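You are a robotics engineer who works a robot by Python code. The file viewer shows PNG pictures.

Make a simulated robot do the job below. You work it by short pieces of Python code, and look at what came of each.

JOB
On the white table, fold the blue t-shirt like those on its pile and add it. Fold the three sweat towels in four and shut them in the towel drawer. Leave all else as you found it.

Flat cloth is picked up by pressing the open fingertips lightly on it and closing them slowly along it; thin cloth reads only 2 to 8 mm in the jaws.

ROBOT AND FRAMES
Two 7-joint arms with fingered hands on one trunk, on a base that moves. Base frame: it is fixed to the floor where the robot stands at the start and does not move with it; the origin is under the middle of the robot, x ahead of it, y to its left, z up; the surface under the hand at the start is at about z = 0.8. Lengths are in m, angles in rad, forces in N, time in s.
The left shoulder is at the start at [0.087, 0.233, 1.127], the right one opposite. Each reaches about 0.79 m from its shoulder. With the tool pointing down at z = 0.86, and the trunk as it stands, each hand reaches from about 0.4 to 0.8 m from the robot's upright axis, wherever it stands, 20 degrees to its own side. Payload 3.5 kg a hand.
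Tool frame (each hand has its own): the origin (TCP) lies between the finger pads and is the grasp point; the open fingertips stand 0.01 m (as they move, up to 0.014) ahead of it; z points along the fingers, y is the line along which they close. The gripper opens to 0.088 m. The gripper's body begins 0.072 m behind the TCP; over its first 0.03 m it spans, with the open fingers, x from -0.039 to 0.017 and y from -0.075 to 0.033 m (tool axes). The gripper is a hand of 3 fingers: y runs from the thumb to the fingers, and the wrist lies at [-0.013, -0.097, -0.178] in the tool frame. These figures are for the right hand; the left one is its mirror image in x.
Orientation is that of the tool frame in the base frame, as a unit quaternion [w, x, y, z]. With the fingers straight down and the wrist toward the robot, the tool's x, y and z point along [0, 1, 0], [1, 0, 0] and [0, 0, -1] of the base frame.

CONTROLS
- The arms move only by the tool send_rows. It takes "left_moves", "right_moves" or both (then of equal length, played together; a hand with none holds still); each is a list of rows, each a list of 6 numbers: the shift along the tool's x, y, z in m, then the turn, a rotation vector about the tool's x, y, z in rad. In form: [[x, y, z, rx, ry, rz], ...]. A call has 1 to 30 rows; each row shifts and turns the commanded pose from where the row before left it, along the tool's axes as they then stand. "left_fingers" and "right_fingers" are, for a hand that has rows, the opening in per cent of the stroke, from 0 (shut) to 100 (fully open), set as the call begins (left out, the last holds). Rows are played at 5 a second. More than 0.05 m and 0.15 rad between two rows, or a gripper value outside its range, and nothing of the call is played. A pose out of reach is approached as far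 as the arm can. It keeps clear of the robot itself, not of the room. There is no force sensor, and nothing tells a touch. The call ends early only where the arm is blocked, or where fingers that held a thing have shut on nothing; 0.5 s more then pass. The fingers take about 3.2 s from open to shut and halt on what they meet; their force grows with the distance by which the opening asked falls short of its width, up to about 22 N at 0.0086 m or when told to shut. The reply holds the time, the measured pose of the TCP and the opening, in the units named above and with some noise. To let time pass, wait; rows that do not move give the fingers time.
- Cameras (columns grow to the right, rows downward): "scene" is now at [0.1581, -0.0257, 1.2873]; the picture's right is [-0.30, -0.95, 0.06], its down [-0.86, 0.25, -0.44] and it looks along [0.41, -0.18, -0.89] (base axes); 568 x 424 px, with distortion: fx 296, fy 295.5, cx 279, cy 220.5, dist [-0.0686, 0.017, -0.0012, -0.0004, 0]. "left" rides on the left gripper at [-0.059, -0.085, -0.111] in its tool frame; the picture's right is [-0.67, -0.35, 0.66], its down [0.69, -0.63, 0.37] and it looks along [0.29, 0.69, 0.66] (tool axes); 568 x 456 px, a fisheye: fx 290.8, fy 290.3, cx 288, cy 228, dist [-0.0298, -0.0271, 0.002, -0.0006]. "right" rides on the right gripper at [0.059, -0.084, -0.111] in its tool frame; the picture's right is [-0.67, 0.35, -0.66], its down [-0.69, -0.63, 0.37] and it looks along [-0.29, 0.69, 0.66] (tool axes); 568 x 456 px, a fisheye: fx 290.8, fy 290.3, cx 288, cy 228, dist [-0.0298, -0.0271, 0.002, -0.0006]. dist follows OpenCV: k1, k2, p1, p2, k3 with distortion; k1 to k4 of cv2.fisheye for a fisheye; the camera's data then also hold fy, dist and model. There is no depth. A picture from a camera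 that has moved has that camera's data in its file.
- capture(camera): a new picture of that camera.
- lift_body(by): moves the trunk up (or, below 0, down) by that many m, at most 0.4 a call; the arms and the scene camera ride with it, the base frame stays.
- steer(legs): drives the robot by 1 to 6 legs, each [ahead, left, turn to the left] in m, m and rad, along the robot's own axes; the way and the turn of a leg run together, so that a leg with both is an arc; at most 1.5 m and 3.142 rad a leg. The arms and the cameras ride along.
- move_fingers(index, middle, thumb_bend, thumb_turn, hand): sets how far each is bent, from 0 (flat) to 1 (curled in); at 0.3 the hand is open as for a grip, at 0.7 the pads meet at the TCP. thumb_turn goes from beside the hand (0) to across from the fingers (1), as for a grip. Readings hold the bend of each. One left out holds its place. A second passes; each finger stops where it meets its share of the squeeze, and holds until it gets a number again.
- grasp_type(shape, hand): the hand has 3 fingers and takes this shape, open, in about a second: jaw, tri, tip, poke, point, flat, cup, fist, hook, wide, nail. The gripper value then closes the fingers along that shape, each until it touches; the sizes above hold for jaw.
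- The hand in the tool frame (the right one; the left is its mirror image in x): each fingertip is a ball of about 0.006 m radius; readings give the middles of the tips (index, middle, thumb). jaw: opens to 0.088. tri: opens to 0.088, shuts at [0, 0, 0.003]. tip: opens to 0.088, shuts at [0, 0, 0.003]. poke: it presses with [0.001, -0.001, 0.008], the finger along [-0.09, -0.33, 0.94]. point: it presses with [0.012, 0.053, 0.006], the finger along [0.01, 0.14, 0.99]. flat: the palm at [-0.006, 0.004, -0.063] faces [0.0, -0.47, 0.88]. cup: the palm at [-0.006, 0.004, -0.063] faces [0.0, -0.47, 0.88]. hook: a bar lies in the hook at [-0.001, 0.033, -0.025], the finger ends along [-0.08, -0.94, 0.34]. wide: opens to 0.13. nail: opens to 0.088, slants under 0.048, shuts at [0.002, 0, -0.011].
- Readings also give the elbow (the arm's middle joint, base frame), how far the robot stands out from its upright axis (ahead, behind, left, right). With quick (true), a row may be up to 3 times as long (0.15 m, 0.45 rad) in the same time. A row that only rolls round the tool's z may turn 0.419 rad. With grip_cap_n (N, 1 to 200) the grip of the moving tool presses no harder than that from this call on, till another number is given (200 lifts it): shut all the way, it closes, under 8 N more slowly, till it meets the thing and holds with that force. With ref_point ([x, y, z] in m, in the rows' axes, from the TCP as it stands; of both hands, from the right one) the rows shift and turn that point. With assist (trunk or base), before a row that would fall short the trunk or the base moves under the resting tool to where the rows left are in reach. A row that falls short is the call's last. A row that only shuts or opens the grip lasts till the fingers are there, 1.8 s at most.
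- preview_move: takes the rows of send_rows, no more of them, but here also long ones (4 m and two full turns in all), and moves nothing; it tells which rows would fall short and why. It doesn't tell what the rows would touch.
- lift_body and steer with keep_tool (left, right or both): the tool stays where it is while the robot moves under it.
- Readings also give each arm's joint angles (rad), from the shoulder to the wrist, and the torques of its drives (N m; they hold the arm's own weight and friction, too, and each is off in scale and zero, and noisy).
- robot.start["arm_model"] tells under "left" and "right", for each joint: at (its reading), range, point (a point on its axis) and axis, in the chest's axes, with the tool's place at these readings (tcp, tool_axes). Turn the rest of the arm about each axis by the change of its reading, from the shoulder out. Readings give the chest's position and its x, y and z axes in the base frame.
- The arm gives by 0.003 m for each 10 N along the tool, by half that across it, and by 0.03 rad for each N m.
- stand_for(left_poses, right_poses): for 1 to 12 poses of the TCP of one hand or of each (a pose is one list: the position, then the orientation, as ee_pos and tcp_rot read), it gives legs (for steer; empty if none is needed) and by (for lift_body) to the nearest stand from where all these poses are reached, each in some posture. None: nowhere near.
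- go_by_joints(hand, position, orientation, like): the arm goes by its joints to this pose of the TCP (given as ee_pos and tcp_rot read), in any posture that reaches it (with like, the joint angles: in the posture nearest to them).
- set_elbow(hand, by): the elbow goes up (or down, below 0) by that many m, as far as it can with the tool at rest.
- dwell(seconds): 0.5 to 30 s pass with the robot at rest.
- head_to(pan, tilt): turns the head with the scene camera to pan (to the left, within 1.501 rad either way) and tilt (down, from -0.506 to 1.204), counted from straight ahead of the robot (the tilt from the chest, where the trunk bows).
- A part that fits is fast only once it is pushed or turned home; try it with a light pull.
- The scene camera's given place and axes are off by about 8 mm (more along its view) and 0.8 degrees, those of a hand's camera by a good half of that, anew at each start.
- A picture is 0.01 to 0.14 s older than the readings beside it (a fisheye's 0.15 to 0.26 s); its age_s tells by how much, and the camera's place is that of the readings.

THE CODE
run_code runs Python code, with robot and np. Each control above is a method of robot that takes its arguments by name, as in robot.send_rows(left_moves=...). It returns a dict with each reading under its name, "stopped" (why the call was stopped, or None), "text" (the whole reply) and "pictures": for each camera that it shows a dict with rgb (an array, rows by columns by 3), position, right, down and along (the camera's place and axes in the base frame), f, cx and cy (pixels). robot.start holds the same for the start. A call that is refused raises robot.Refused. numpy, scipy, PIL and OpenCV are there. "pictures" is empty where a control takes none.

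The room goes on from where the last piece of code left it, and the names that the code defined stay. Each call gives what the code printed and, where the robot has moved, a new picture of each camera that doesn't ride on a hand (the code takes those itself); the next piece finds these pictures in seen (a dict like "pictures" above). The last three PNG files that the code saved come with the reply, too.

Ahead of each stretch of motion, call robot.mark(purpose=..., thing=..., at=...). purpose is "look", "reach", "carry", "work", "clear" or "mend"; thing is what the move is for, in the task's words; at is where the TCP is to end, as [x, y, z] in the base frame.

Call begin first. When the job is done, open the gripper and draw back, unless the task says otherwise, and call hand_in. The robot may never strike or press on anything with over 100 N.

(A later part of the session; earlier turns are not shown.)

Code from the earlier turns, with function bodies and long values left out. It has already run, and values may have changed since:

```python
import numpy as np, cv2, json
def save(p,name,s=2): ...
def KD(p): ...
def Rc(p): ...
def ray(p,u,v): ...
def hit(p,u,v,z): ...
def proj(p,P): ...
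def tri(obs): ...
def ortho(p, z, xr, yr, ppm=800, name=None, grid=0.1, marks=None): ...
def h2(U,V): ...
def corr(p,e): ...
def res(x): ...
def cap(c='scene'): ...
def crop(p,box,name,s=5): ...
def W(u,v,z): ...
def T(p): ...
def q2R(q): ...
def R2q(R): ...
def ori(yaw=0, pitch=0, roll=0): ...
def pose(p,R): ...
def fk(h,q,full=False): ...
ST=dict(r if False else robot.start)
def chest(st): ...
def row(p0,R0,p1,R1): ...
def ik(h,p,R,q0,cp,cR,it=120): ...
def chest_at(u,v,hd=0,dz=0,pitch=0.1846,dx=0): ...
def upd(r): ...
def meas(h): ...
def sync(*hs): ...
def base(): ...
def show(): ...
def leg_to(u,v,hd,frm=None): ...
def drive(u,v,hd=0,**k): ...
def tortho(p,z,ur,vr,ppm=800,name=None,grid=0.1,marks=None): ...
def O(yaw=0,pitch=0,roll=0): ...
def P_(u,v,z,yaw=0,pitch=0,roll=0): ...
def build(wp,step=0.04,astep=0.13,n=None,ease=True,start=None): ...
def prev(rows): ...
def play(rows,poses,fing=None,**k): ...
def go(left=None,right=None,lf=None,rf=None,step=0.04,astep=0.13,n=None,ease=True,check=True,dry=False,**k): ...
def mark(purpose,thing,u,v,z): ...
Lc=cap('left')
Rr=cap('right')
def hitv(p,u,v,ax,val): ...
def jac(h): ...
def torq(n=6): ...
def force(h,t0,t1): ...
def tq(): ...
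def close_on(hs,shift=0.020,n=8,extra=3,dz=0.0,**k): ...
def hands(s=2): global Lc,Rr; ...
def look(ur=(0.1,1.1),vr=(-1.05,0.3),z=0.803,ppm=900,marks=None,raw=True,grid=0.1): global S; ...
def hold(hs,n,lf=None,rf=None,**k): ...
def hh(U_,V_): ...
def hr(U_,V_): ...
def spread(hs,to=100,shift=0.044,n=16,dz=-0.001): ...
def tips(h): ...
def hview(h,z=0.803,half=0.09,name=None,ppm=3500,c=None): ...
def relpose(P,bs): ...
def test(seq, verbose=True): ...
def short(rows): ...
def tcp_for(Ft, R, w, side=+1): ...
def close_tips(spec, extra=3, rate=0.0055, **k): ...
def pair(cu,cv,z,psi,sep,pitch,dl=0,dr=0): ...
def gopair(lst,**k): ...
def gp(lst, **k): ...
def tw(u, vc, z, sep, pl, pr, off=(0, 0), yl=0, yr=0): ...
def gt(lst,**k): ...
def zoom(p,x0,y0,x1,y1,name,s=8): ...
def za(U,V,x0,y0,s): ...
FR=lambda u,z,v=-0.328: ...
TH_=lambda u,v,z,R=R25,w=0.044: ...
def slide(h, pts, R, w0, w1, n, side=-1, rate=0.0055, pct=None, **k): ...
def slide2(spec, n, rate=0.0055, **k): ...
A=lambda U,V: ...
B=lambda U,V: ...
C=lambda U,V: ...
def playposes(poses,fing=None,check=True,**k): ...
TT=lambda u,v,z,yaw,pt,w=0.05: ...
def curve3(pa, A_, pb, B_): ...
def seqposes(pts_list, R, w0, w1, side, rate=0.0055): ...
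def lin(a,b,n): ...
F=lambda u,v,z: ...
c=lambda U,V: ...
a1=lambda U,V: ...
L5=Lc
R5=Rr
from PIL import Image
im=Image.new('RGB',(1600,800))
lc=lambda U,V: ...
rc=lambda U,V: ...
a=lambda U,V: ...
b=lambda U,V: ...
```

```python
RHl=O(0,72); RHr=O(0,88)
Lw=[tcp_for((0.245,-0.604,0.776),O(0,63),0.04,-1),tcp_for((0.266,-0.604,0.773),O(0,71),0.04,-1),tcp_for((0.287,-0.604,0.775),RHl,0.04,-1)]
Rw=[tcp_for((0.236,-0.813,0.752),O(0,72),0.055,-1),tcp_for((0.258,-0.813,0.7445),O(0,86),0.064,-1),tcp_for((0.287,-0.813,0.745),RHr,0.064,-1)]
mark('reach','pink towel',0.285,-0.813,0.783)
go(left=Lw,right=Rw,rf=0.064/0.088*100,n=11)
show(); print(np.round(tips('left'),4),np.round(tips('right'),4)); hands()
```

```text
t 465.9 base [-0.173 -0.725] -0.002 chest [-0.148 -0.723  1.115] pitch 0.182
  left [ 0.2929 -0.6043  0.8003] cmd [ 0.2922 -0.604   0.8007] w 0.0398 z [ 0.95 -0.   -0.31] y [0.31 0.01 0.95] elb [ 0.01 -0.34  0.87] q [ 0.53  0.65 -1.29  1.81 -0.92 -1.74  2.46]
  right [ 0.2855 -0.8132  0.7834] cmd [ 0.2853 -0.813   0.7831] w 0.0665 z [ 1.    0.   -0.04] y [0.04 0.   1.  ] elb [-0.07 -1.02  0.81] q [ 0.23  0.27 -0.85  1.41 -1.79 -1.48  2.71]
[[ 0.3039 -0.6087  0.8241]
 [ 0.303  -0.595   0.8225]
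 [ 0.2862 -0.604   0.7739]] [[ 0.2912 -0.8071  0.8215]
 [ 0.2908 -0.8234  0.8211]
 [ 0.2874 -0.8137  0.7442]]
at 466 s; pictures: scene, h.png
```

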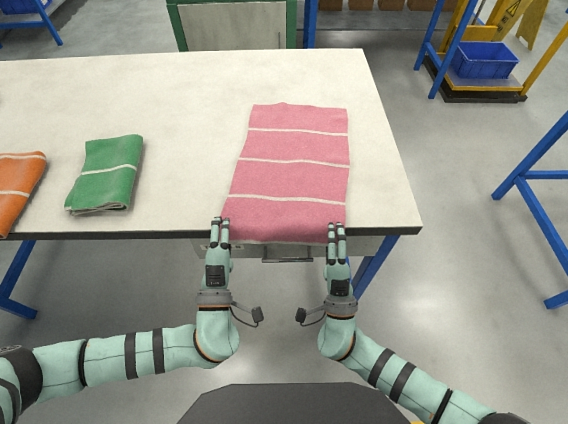

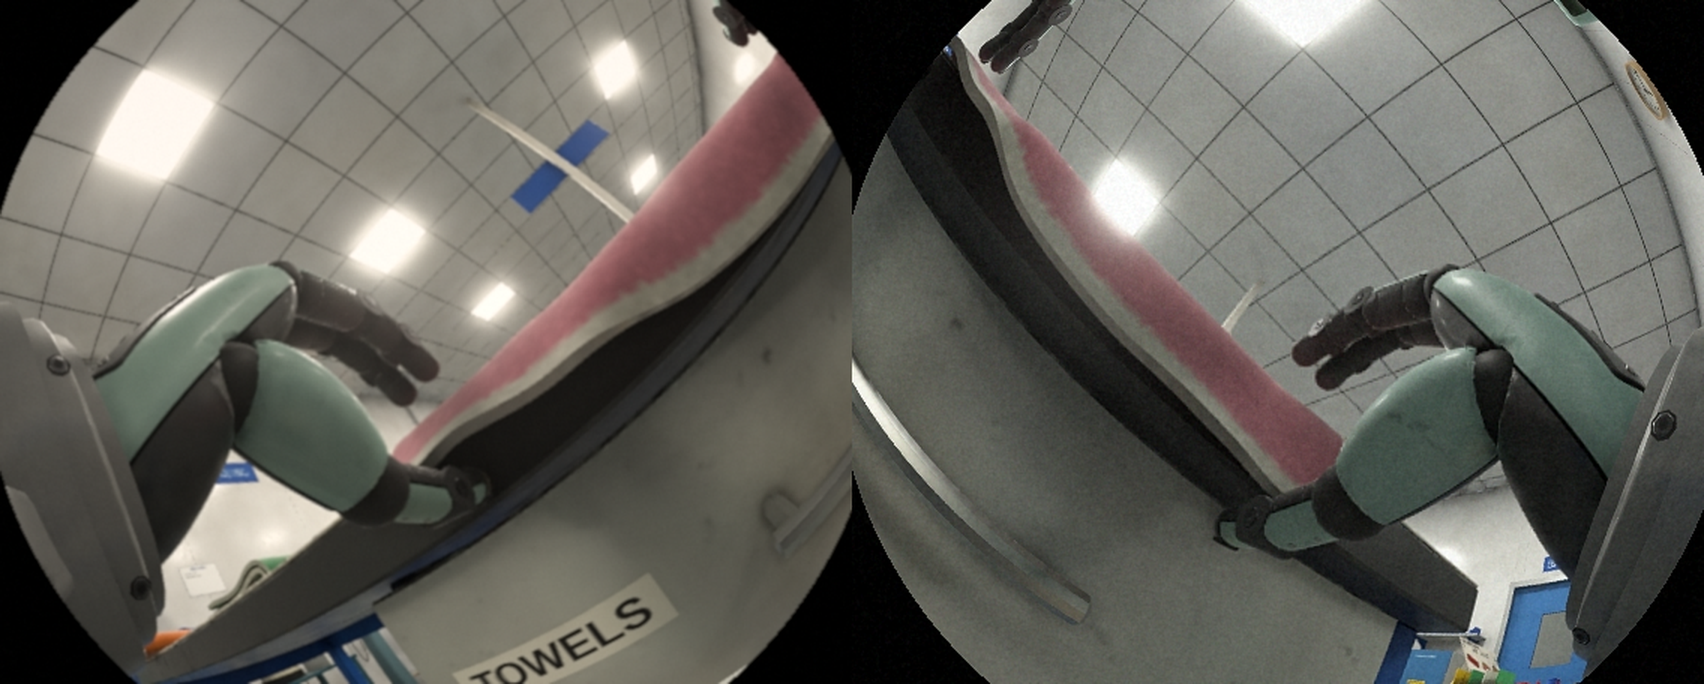

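```python
ptsR=[(0.286,-0.813,0.751),(0.280,-0.813,0.756),(0.273,-0.813,0.761),(0.268,-0.8135,0.767),(0.264,-0.814,0.773),(0.261,-0.8145,0.779),(0.260,-0.815,0.785)]
ptsL=lin((0.287,-0.604,0.775),(0.284,-0.604,0.790),7)
PL=seqposes(ptsL,RHl,0.04,0.04,-1); PR=seqposes(ptsR,RHr,0.064,0.04,+(-1))
r=playposes({'left':PL,'right':PR},{'right':45})
show(); print(np.round(tips('left'),4),np.round(tips('right'),4)); hands()
look((0.2,0.5),(-0.9,-0.5),z=0.798,ppm=2500,grid=0.02,raw=False)
```

```text
t 467.8 base [-0.173 -0.725] -0.002 chest [-0.148 -0.724  1.115] pitch 0.182
  left [ 0.2897 -0.604   0.8159] cmd [ 0.2892 -0.604   0.8157] w 0.0398 z [ 0.95 -0.   -0.31] y [0.31 0.   0.95] elb [ 0.01 -0.33  0.88] q [ 0.53  0.67 -1.28  1.87 -0.9  -1.73  2.42]
  right [ 0.2581 -0.8146  0.8109] cmd [ 0.2579 -0.815   0.8111] w 0.0394 z [ 1.    0.   -0.04] y [ 0.04 -0.    1.  ] elb [-0.1  -1.04  0.82] q [ 0.15  0.33 -0.88  1.61 -1.78 -1.42  2.58]
[[ 0.3007 -0.6084  0.8397]
 [ 0.2997 -0.5947  0.8381]
 [ 0.2829 -0.6036  0.7895]] [[ 0.2623 -0.81    0.8363]
 [ 0.2618 -0.8248  0.8368]
 [ 0.2594 -0.8148  0.7849]]
at 468 s; pictures: scene, h.png, o.png
```

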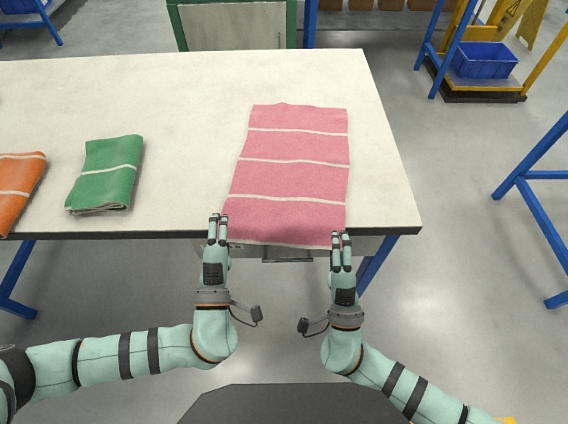

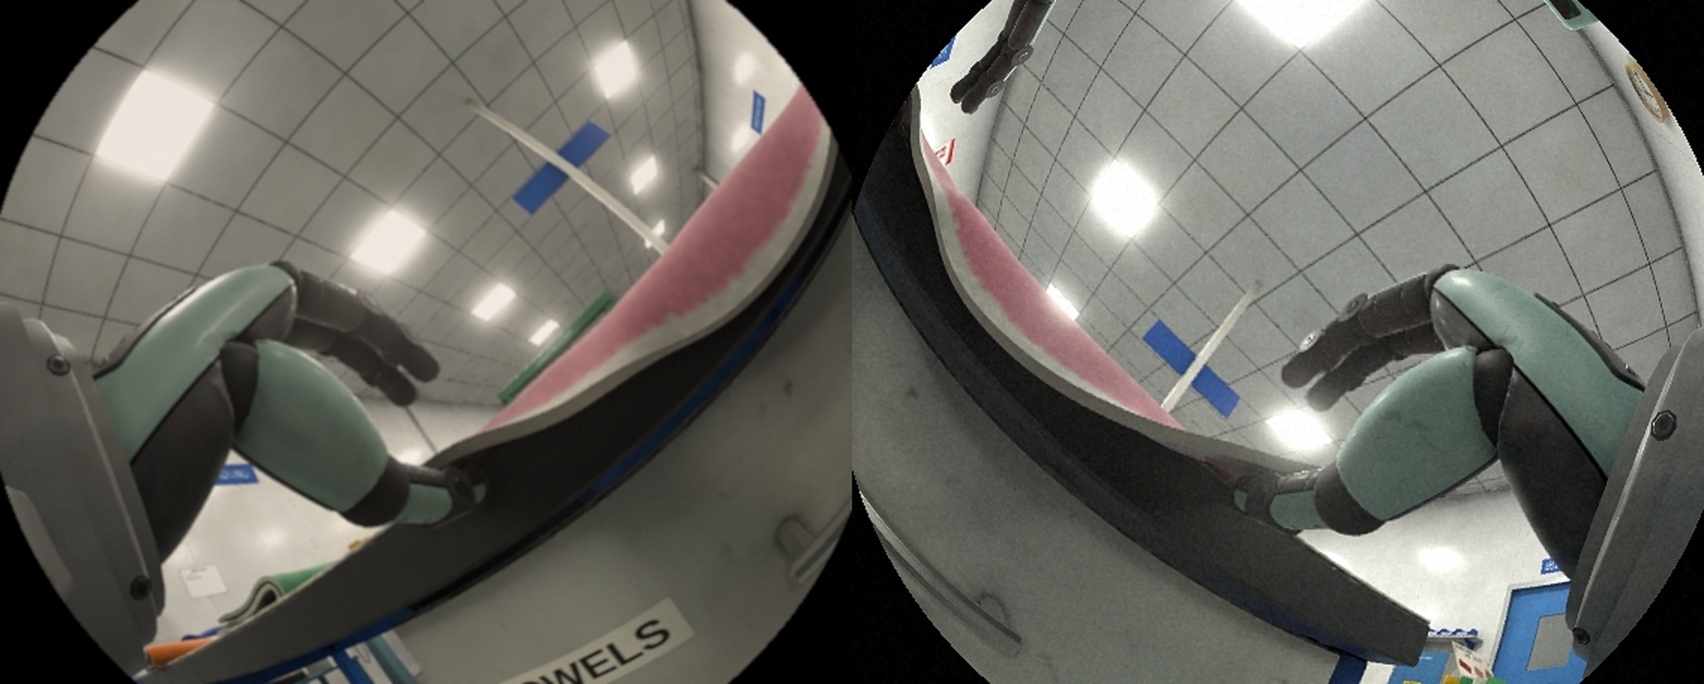

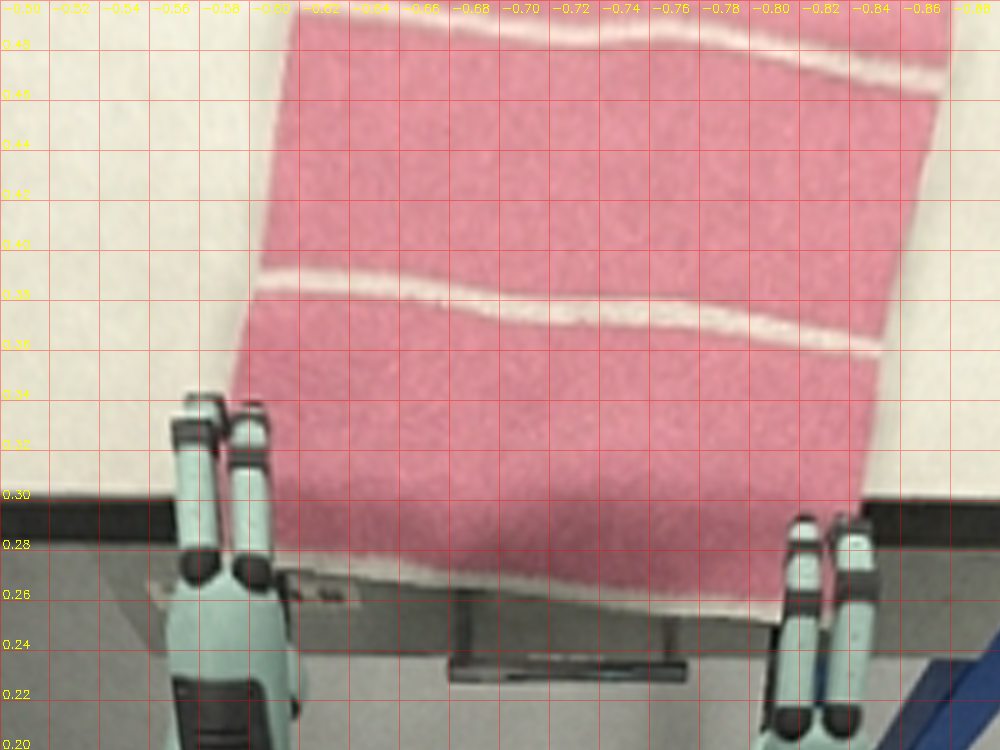

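```python
ptsL=lin((0.284,-0.604,0.790),(0.2885,-0.604,0.7905),3)+[np.array((0.2885,-0.604,0.7905))]*8
ptsR=lin((0.260,-0.815,0.785),(0.266,-0.816,0.787),3)+[np.array((0.266,-0.816,0.787))]*8
PL=seqposes(ptsL,RHl,0.04,0.002,-1); PR=seqposes(ptsR,RHr,0.04,0.002,-1)
r=playposes({'left':PL,'right':PR},{'left':0,'right':0},grip_cap_n=13)
show(); print(np.round(ST['left_fingertips'],4),np.round(ST['right_fingertips'],4)); hands()
```

```text
t 470.5 base [-0.173 -0.725] -0.002 chest [-0.149 -0.724  1.116] pitch 0.181
  left [ 0.2873 -0.6044  0.7995] cmd [ 0.2878 -0.604   0.7981] w 0.0 z [ 0.95 -0.   -0.31] y [0.31 0.   0.95] elb [ 0.01 -0.34  0.87] q [ 0.52  0.65 -1.31  1.81 -0.92 -1.76  2.48]
  right [ 0.2635 -0.8162  0.794 ] cmd [ 0.2632 -0.816   0.7941] w 0.0 z [ 1.   -0.   -0.04] y [0.04 0.   1.  ] elb [-0.09 -1.03  0.82] q [ 0.17  0.3  -0.87  1.52 -1.79 -1.46  2.66]
[[-0.0057  0.0111  0.0045]
 [ 0.0098  0.0102  0.004 ]
 [ 0.0005 -0.0042  0.003 ]] [[ 0.0056  0.0027  0.0037]
 [-0.0088  0.0035  0.0041]
 [-0.0013 -0.0067  0.0041]]
at 471 s; pictures: scene, h.png
```

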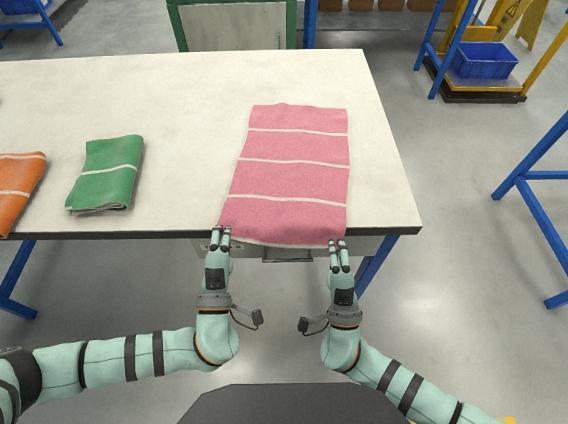

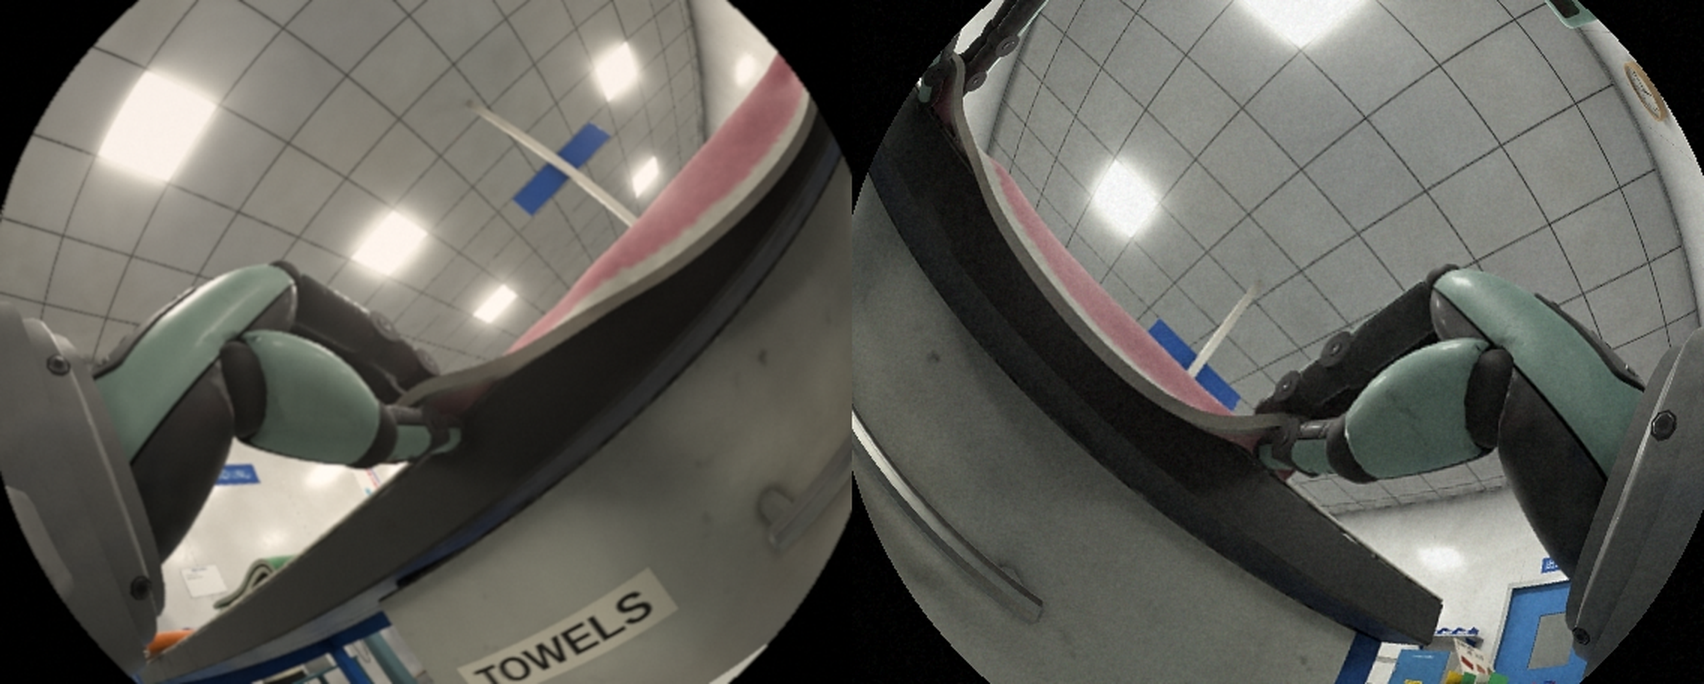

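```python
VC=-0.712; SEP=0.210
lift=[(0.268,VC,0.835,SEP,68,76,(0.015,0)),(0.27,VC,0.95,SEP,42,45),(0.275,VC,1.12,SEP,15,15),(0.29,VC,1.24,SEP,4,4)]
lay=[(0.37,VC,1.172,SEP,4,4),(0.48,VC,1.135,SEP,6,6),(0.565,VC,1.075,SEP,12,12),(0.615,VC,1.012,SEP,20,20)]
gt(lift,dry=True); gt(lift+lay,dry=True)
lay2=[(0.37,VC,1.172,SEP,4,4),(0.48,VC,1.135,SEP,6,6),(0.565,VC,1.075,SEP,9,9),(0.615,VC,1.012,SEP,12,12)]
gt(lift+lay2,dry=True)
```

```text
16 left hand would fall short: row 7, 8, 9, 10, 11, 12, 13, 14, 15, 16 (row 7: joint 4 at its end (1 is at the shoulder); short by 0.007 m and 0.017 rad; another posture of the arm reaches the last pose; with assist the robot looks for a place from which the rows are in reach)
right hand would fall short: row 9, 10, 11, 12, 13, 14, 15, 16 (row 9: the arm would meet the robot's body; short by 0.034 m and 0.105 rad; another posture of the arm reaches the last pose; with assist the robot looks for a place from which the rows are in reach)
26 left hand would fall short: row 7, 8, 9, 10, 11, 12, 13, 14 (row 7: joint 4 at its end (1 is at the shoulder); short by 0.016 m and 0.052 rad; another posture of the arm reaches the last pose; with assist the robot looks for a place from which the rows are in reach)
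right hand would fall short: row 8, 9, 10, 11, 12, 13, 14, 15 (row 8: the arm would meet the robot's body; short by 0.01 m and 0.035 rad; another posture of the arm reaches the last pose; with assist the robot looks for a place from which the rows are in reach)
26 left hand would fall short: row 7, 8, 9, 10, 11, 12, 13, 14 (row 7: joint 4 at its end (1 is at the shoulder); short by 0.016 m and 0.052 rad; another posture of the arm reaches the last pose; with assist the robot looks for a place from which the rows are in reach)
right hand would fall short: row 8, 9, 10, 11, 12, 13, 14, 15 (row 8: the arm would meet the robot's body; short by 0.01 m and 0.035 rad; another posture of the arm reaches the last pose; with assist the robot looks for a place from which the rows are in reach)
at 471 s; pictures: scene
```

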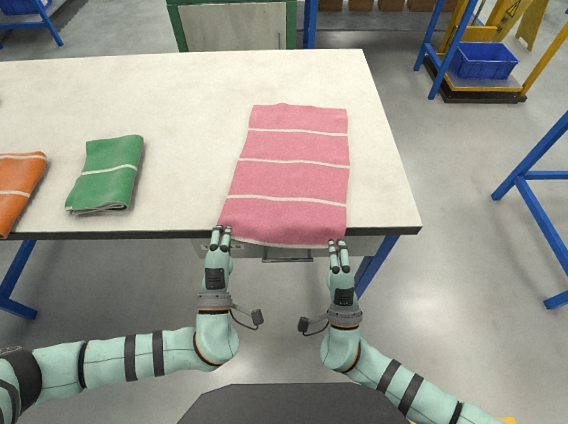

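```python
for lift in ([(0.278,VC,0.84,SEP,60,70,(0.012,0)),(0.305,VC,0.95,SEP,25,28),(0.31,VC,1.12,SEP,5,5),(0.305,VC,1.24,SEP,0,0)],
             [(0.278,VC,0.84,SEP,60,70,(0.012,0)),(0.32,VC,0.95,SEP,25,28),(0.33,VC,1.12,SEP,5,5),(0.315,VC,1.24,SEP,0,0)]):
    ok=gt(lift+lay2,dry=True)
    if ok: break
```

```text
28 every row is in reach
at 471 s; pictures: scene
```

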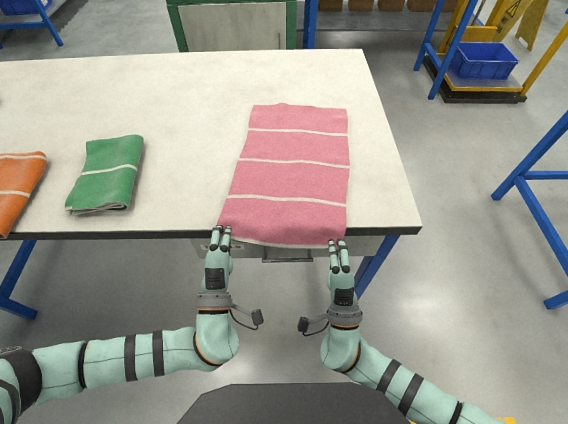

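```python
mark('work','pink towel',0.305,VC+SEP/2,1.24)
gt(lift,step=0.03,astep=0.11)
show(); print(np.round(ST['left_fingertips'],4),np.round(ST['right_fingertips'],4)); hands(); S=cap(); save(S,'s.png')
```

```text
t 476.9 base [-0.173 -0.725] -0.002 chest [-0.147 -0.724  1.115] pitch 0.183
  left [ 0.3058 -0.6074  1.2397] cmd [ 0.305 -0.607  1.24 ] w 0.0 z [-0. -0. -1.] y [ 1.  0. -0.] elb [ 0.15 -0.36  1.27] q [ 2.05  1.02 -0.88  1.74  2.4  -2.41  2.07]
  right [ 0.306  -0.8171  1.2391] cmd [ 0.305 -0.817  1.24 ] w 0.0 z [ 0.  0. -1.] y [1. 0. 0.] elb [ 0.15 -1.07  1.27] q [ 2.07  0.95 -0.89  1.71  2.38 -2.42  2.11]
[[-0.0075  0.0093  0.0035]
 [ 0.0089  0.0033  0.0014]
 [-0.0013 -0.0032  0.0029]] [[ 0.0064  0.002   0.0041]
 [-0.0088  0.0035  0.0041]
 [-0.0007 -0.008   0.0035]]
at 478 s; pictures: scene, h.png, s.png
```

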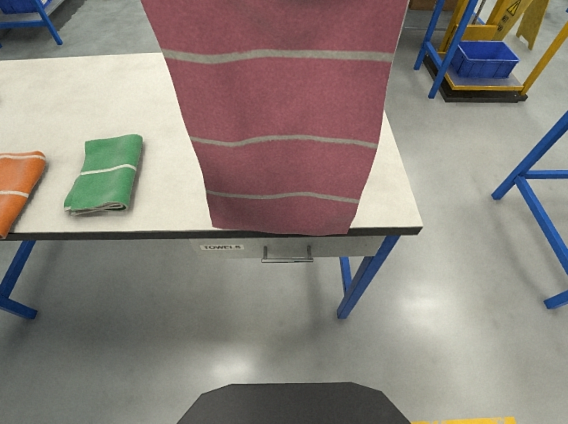

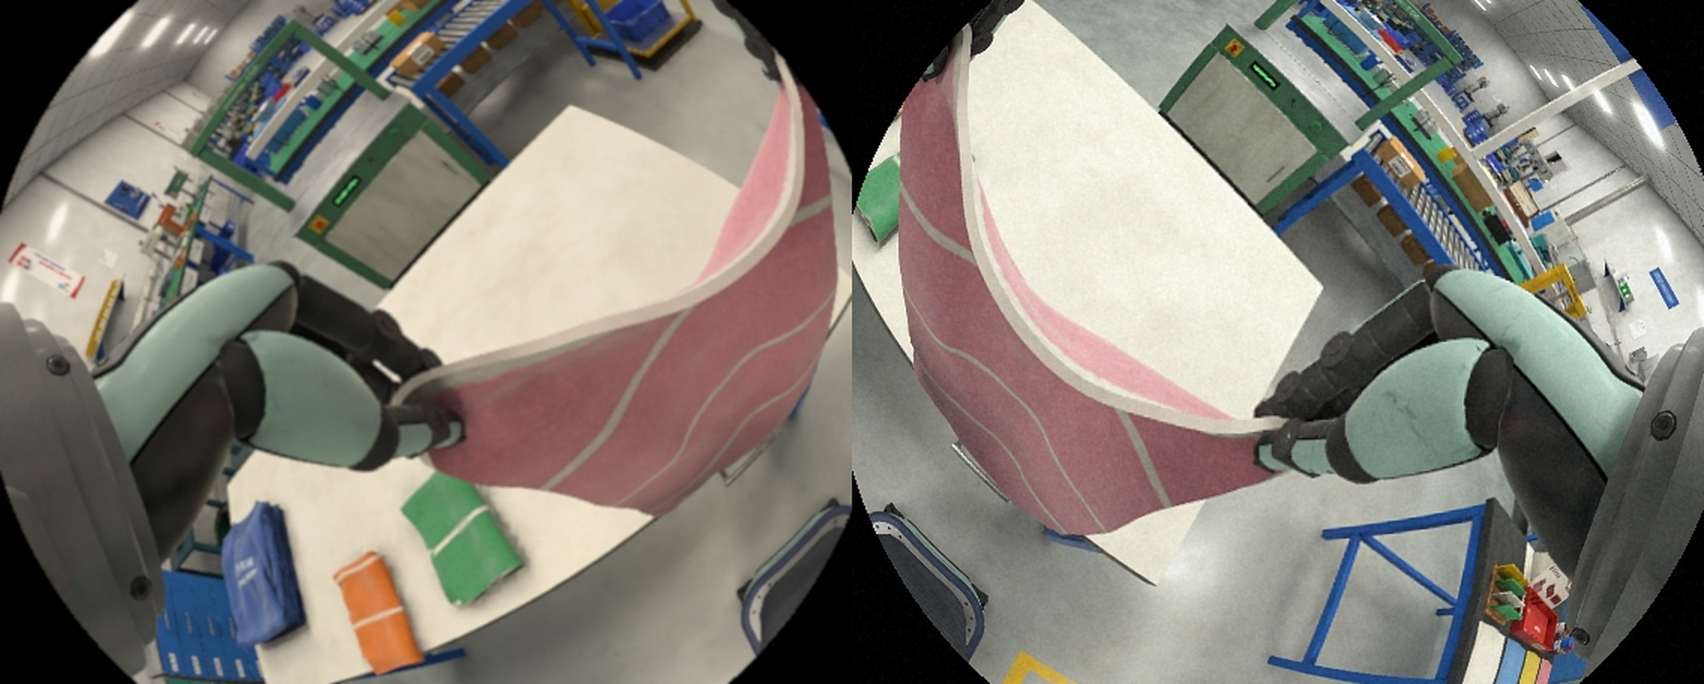

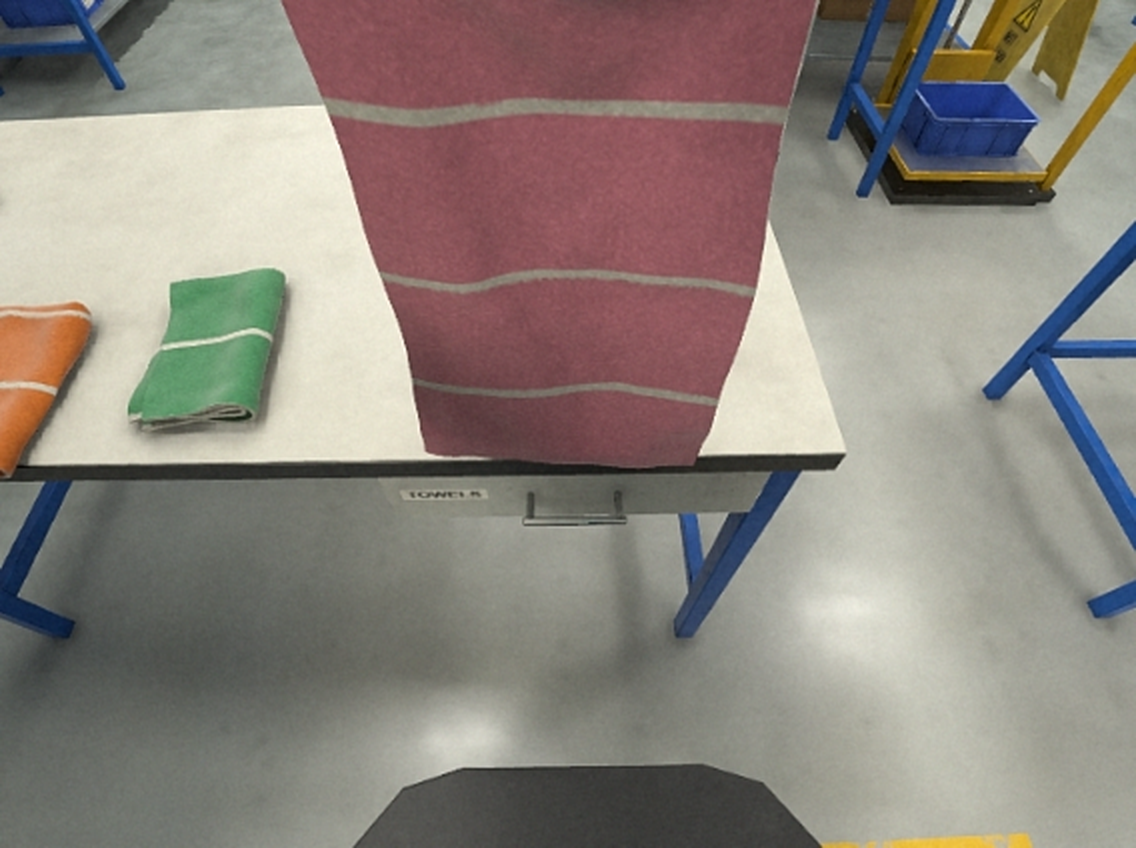

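```python
print(hitv(S,*h2(425,452),2,0.828),hitv(S,*h2(695,465),2,0.828))
for px in [(327,106),(783,115),(380,278),(755,292),(414,383),(718,403),(425,452),(695,465)]: print(px,np.round(hitv(S,*h2(*px),1,-0.585 if px[0]<500 else -0.838),3))
lay=[(0.298,VC,1.205,SEP,0,0),(0.315,VC,1.182,SEP,1,1),(0.37,VC,1.172,SEP,3,3),(0.48,VC,1.135,SEP,6,6),(0.565,VC,1.075,SEP,9,9),(0.618,VC,1.012,SEP,12,12)]
if gt(lay,dry=True):
    mark('work','pink towel',0.618,VC+SEP/2,1.012)
    gt(lay,step=0.022)
    show(); hands(); look((0.2,0.8),(-0.95,-0.45),z=0.803,ppm=1500,grid=0.05)
```

```text
[ 0.2914 -0.587   0.828 ] [ 0.2713 -0.8399  0.828 ]
(327, 106) [ 0.336 -0.585  1.13 ]
(783, 115) [ 0.304 -0.838  1.136]
(380, 278) [ 0.33  -0.585  1.006]
(755, 292) [ 0.266 -0.838  1.045]
(414, 383) [ 0.327 -0.585  0.887]
(718, 403) [ 0.264 -0.838  0.933]
(425, 452) [ 0.296 -0.585  0.821]
(695, 465) [ 0.267 -0.838  0.835]
13 every row is in reach
t 486.7 base [-0.173 -0.725] -0.002 chest [-0.144 -0.724  1.114] pitch 0.186
  left [ 0.6213 -0.6081  1.0119] cmd [ 0.618 -0.607  1.012] w 0.0 z [ 0.21  0.   -0.98] y [ 0.98 -0.    0.21] elb [ 0.21 -0.5   1.12] q [ 1.68  0.38 -0.75  0.52  1.03 -1.17  0.81]
  right [ 0.6228 -0.8178  1.0114] cmd [ 0.618 -0.817  1.012] w 0.0 z [ 0.21 -0.   -0.98] y [0.98 0.   0.21] elb [ 0.21 -0.91  1.14] q [ 1.76  0.28 -0.78  0.35  1.04 -1.09  0.77]
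at 487 s; pictures: scene, h.png, s.png, o.png
```

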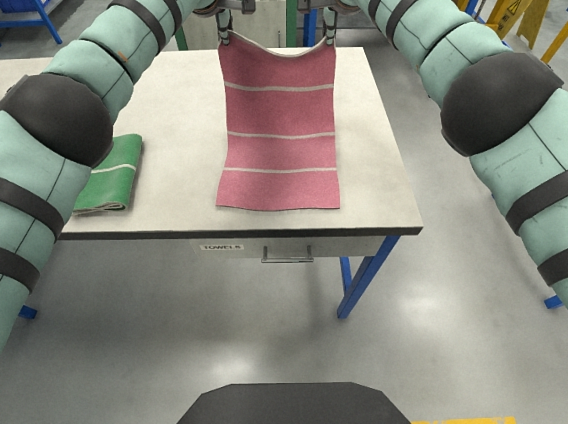

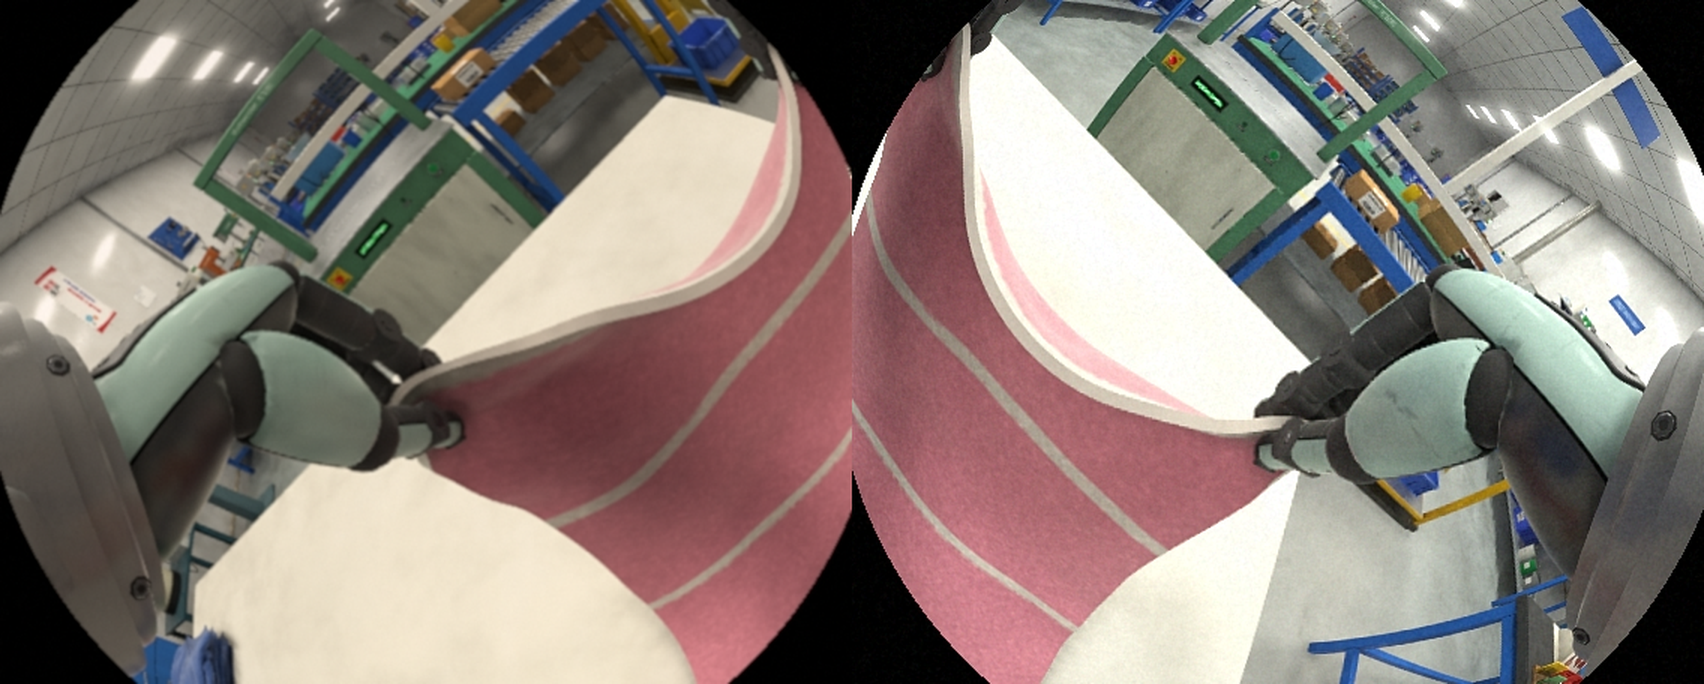

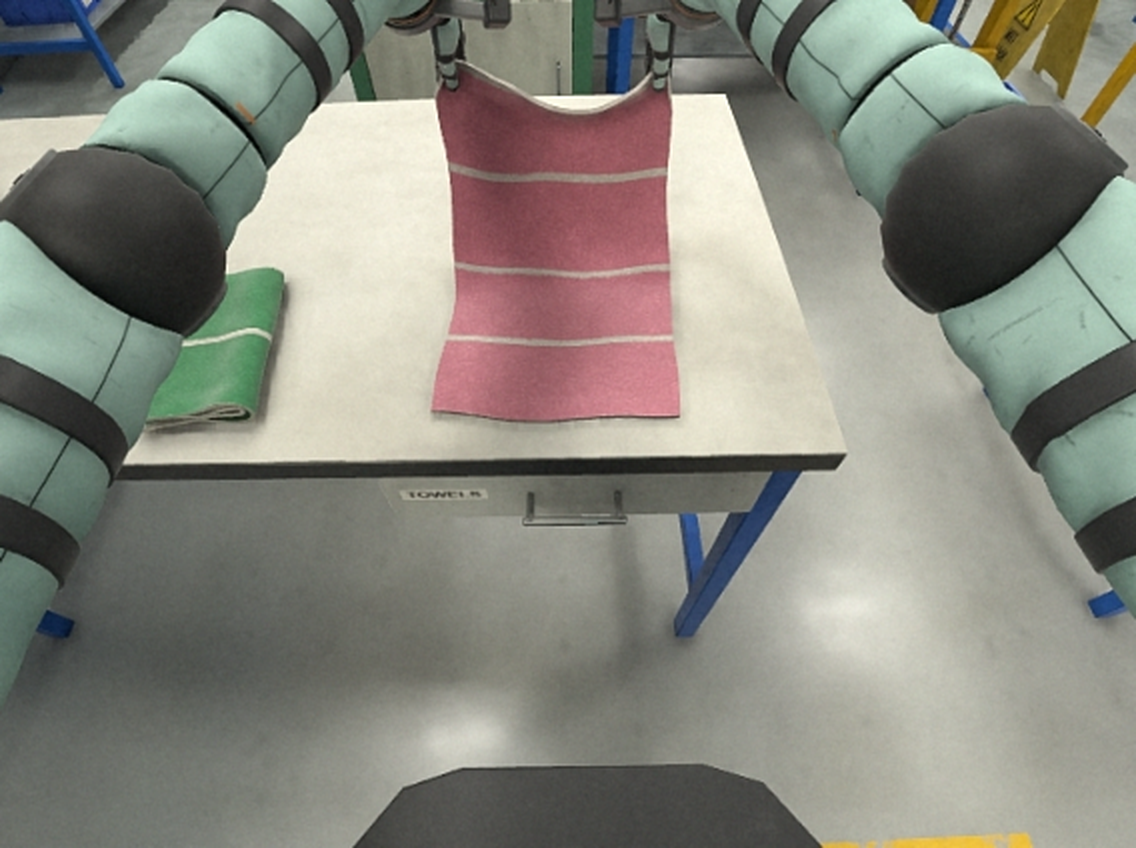

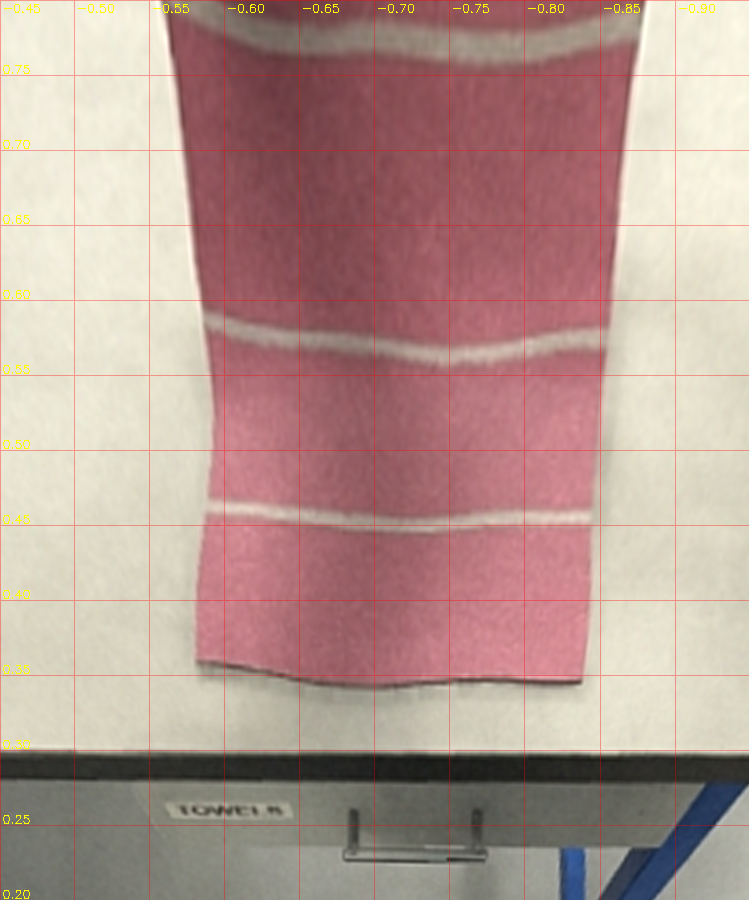

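```python
VC=-0.7105; SEP=0.214
arc=[(0.558,VC,1.008,SEP,14,14,(0.002,0)),(0.483,VC,0.985,SEP,20,20,(0.005,0)),(0.418,VC,0.925,SEP,27,27,(0.008,0)),(0.384,VC,0.87,SEP,33,33,(0.01,0)),(0.368,VC,0.838,SEP,37,37,(0.012,0))]
if gt(arc,dry=True):
    mark('work','pink towel',0.374,VC+SEP/2,0.838)
    gt(arc,step=0.025)
    show(); hands(); look((0.2,0.7),(-0.95,-0.45),z=0.808,ppm=1800,grid=0.05)
```

```text
11 every row is in reach
t 490.5 base [-0.173 -0.725] -0.002 chest [-0.147 -0.724  1.115] pitch 0.183
  left [ 0.3744 -0.6044  0.838 ] cmd [ 0.374  -0.6035  0.838 ] w 0.0 z [ 0.6  0.  -0.8] y [ 0.8 -0.   0.6] elb [ 0.08 -0.32  0.93] q [ 0.77  0.75 -1.01  2.04  0.06 -1.54  1.88]
  right [ 0.3619 -0.8179  0.8378] cmd [ 0.362  -0.8175  0.838 ] w 0.0 z [ 0.6  0.  -0.8] y [ 0.8 -0.   0.6] elb [ 0.1  -1.11  0.93] q [ 0.84  0.7  -1.11  2.05  0.1  -1.66  1.97]
at 491 s; pictures: scene, h.png, s.png, o.png
```

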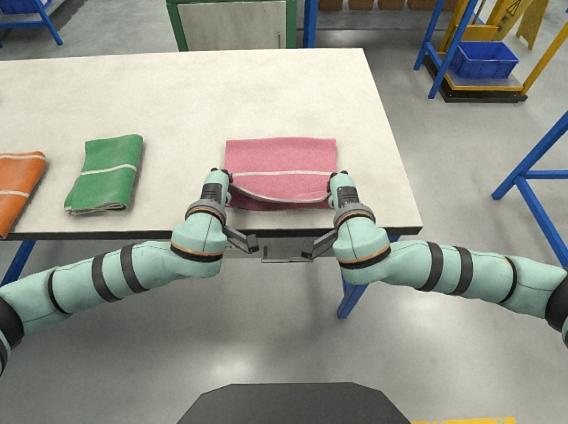

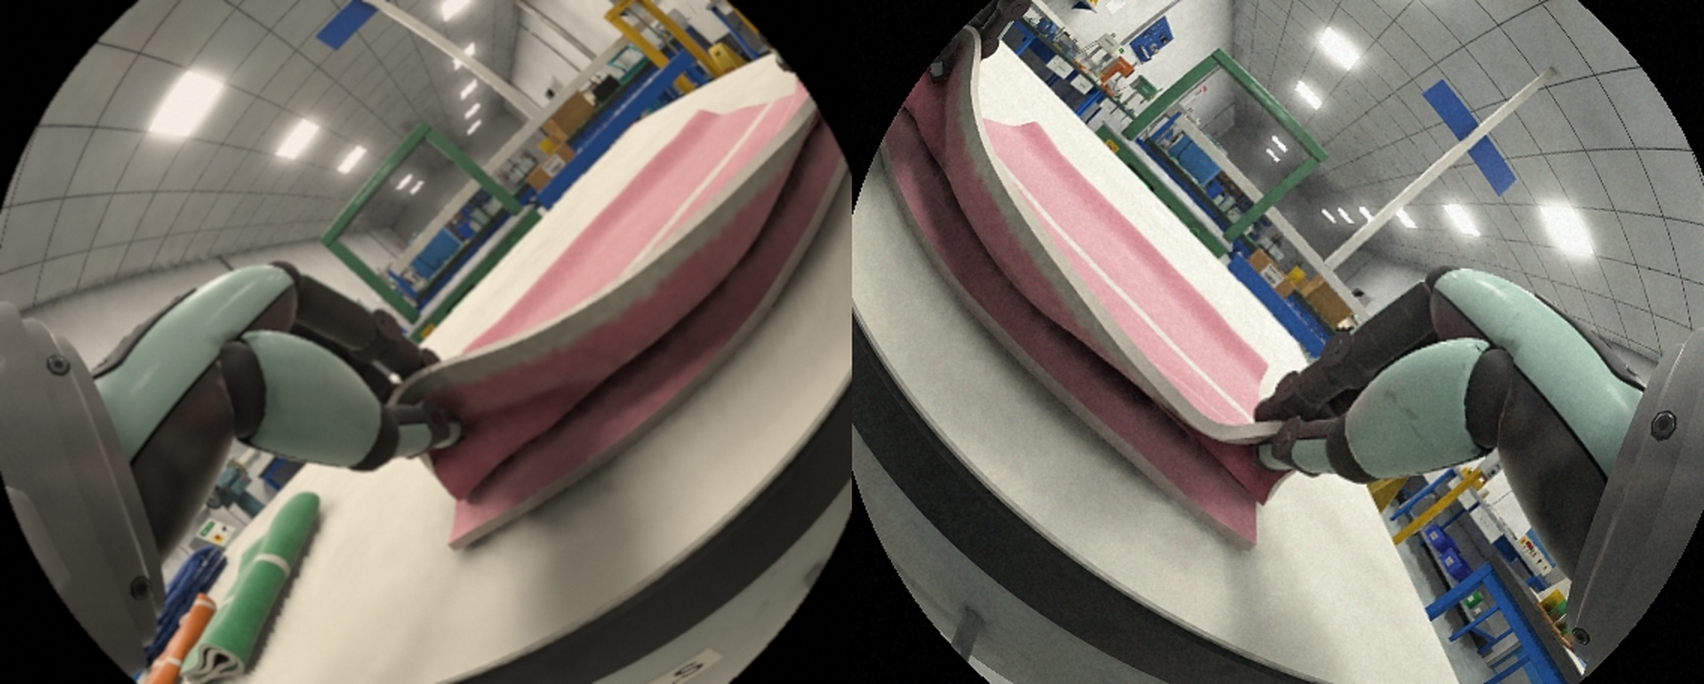

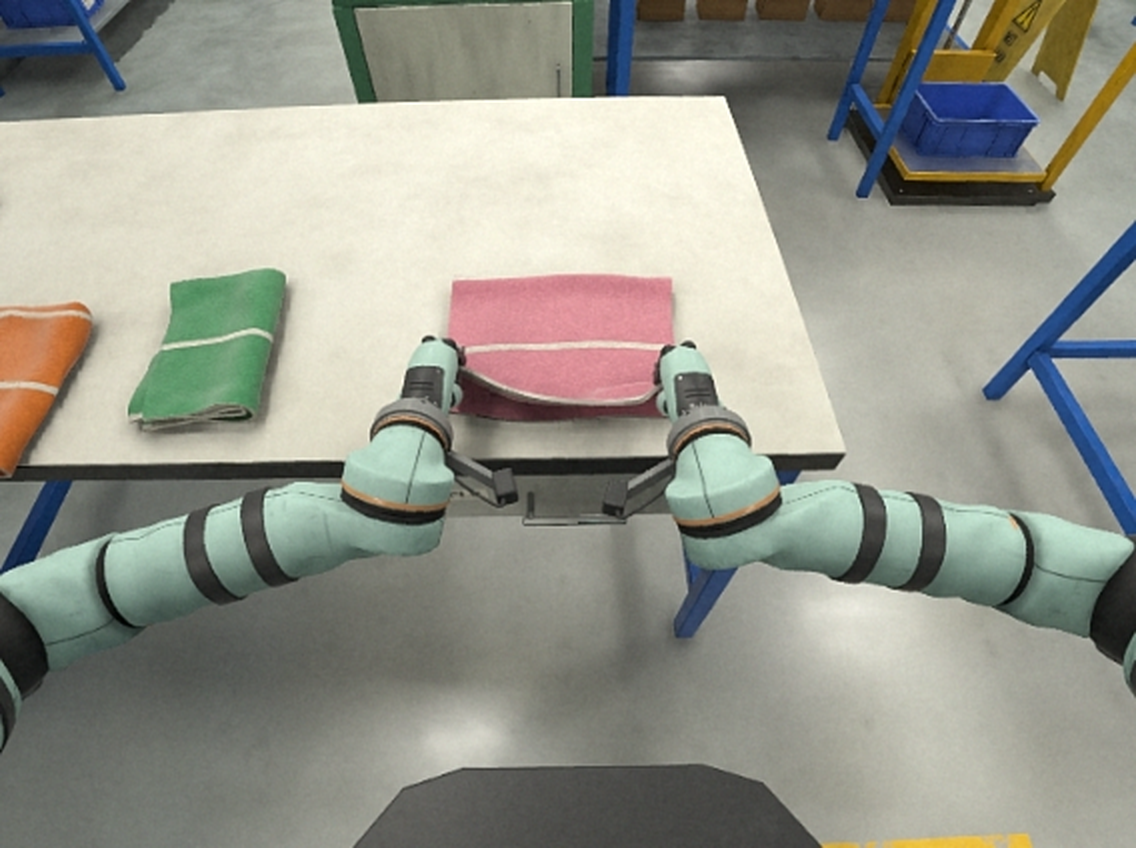

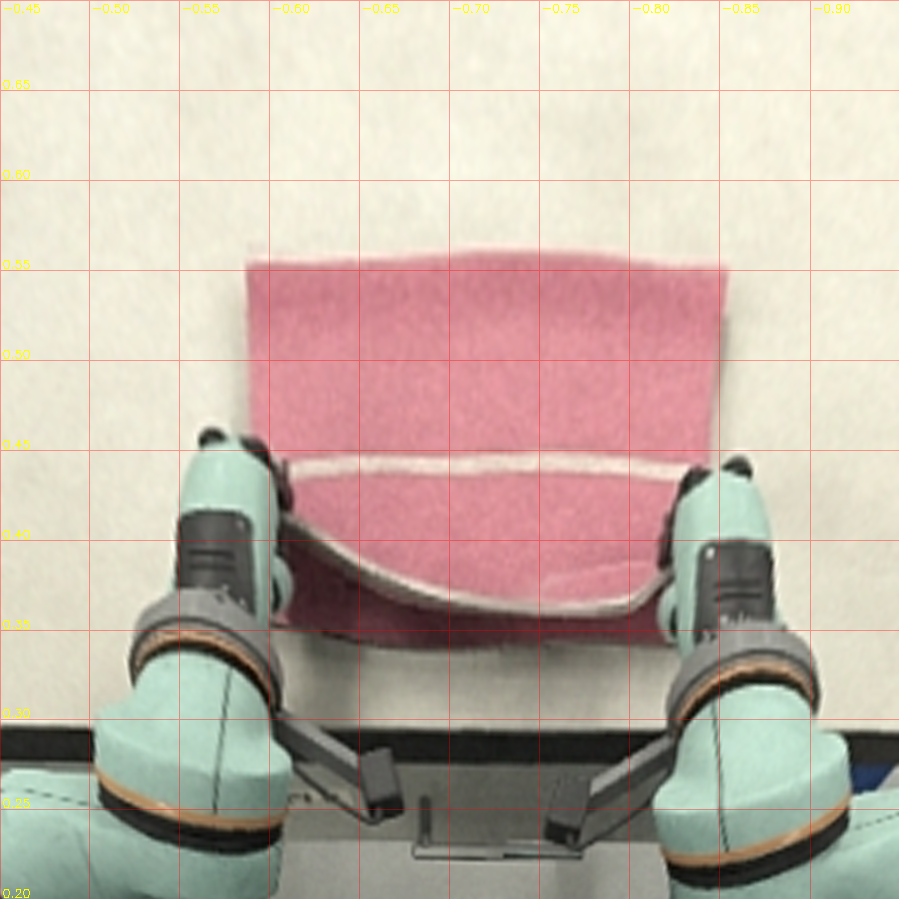

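```python
up=[(0.42,VC,0.895,SEP,30,30,(0.01,0)),(0.505,VC,0.965,SEP,20,20,(0.008,0)),(0.578,VC,0.992,SEP,12,12,(0.008,0))]
dn=[(0.515,VC,0.972,SEP,19,19,(0.01,0)),(0.455,VC,0.92,SEP,28,28,(0.012,0)),(0.405,VC,0.862,SEP,37,37,(0.012,0))]
if gt(up+dn,dry=True):
    mark('mend','pink towel',0.411,VC+SEP/2,0.862)
    gt(up,step=0.03); gt(dn,step=0.025)
    show(); hands(); look((0.2,0.7),(-0.95,-0.45),z=0.81,ppm=1800,grid=0.05,raw=False)
```

```text
15 every row is in reach
t 497.2 base [-0.173 -0.725] -0.002 chest [-0.147 -0.724  1.116] pitch 0.183
  left [ 0.412  -0.6038  0.8619] cmd [ 0.411  -0.6035  0.862 ] w 0.0 z [ 0.6 -0.  -0.8] y [ 0.8 -0.   0.6] elb [ 0.1  -0.33  0.94] q [ 0.86  0.75 -0.97  1.96  0.15 -1.48  1.83]
  right [ 0.3993 -0.8181  0.862 ] cmd [ 0.399  -0.8175  0.862 ] w 0.0 z [ 0.6  0.  -0.8] y [ 0.8  -0.01  0.6 ] elb [ 0.12 -1.1   0.95] q [ 0.92  0.71 -1.06  1.97  0.18 -1.6   1.92]
at 497 s; pictures: scene, h.png, o.png
```

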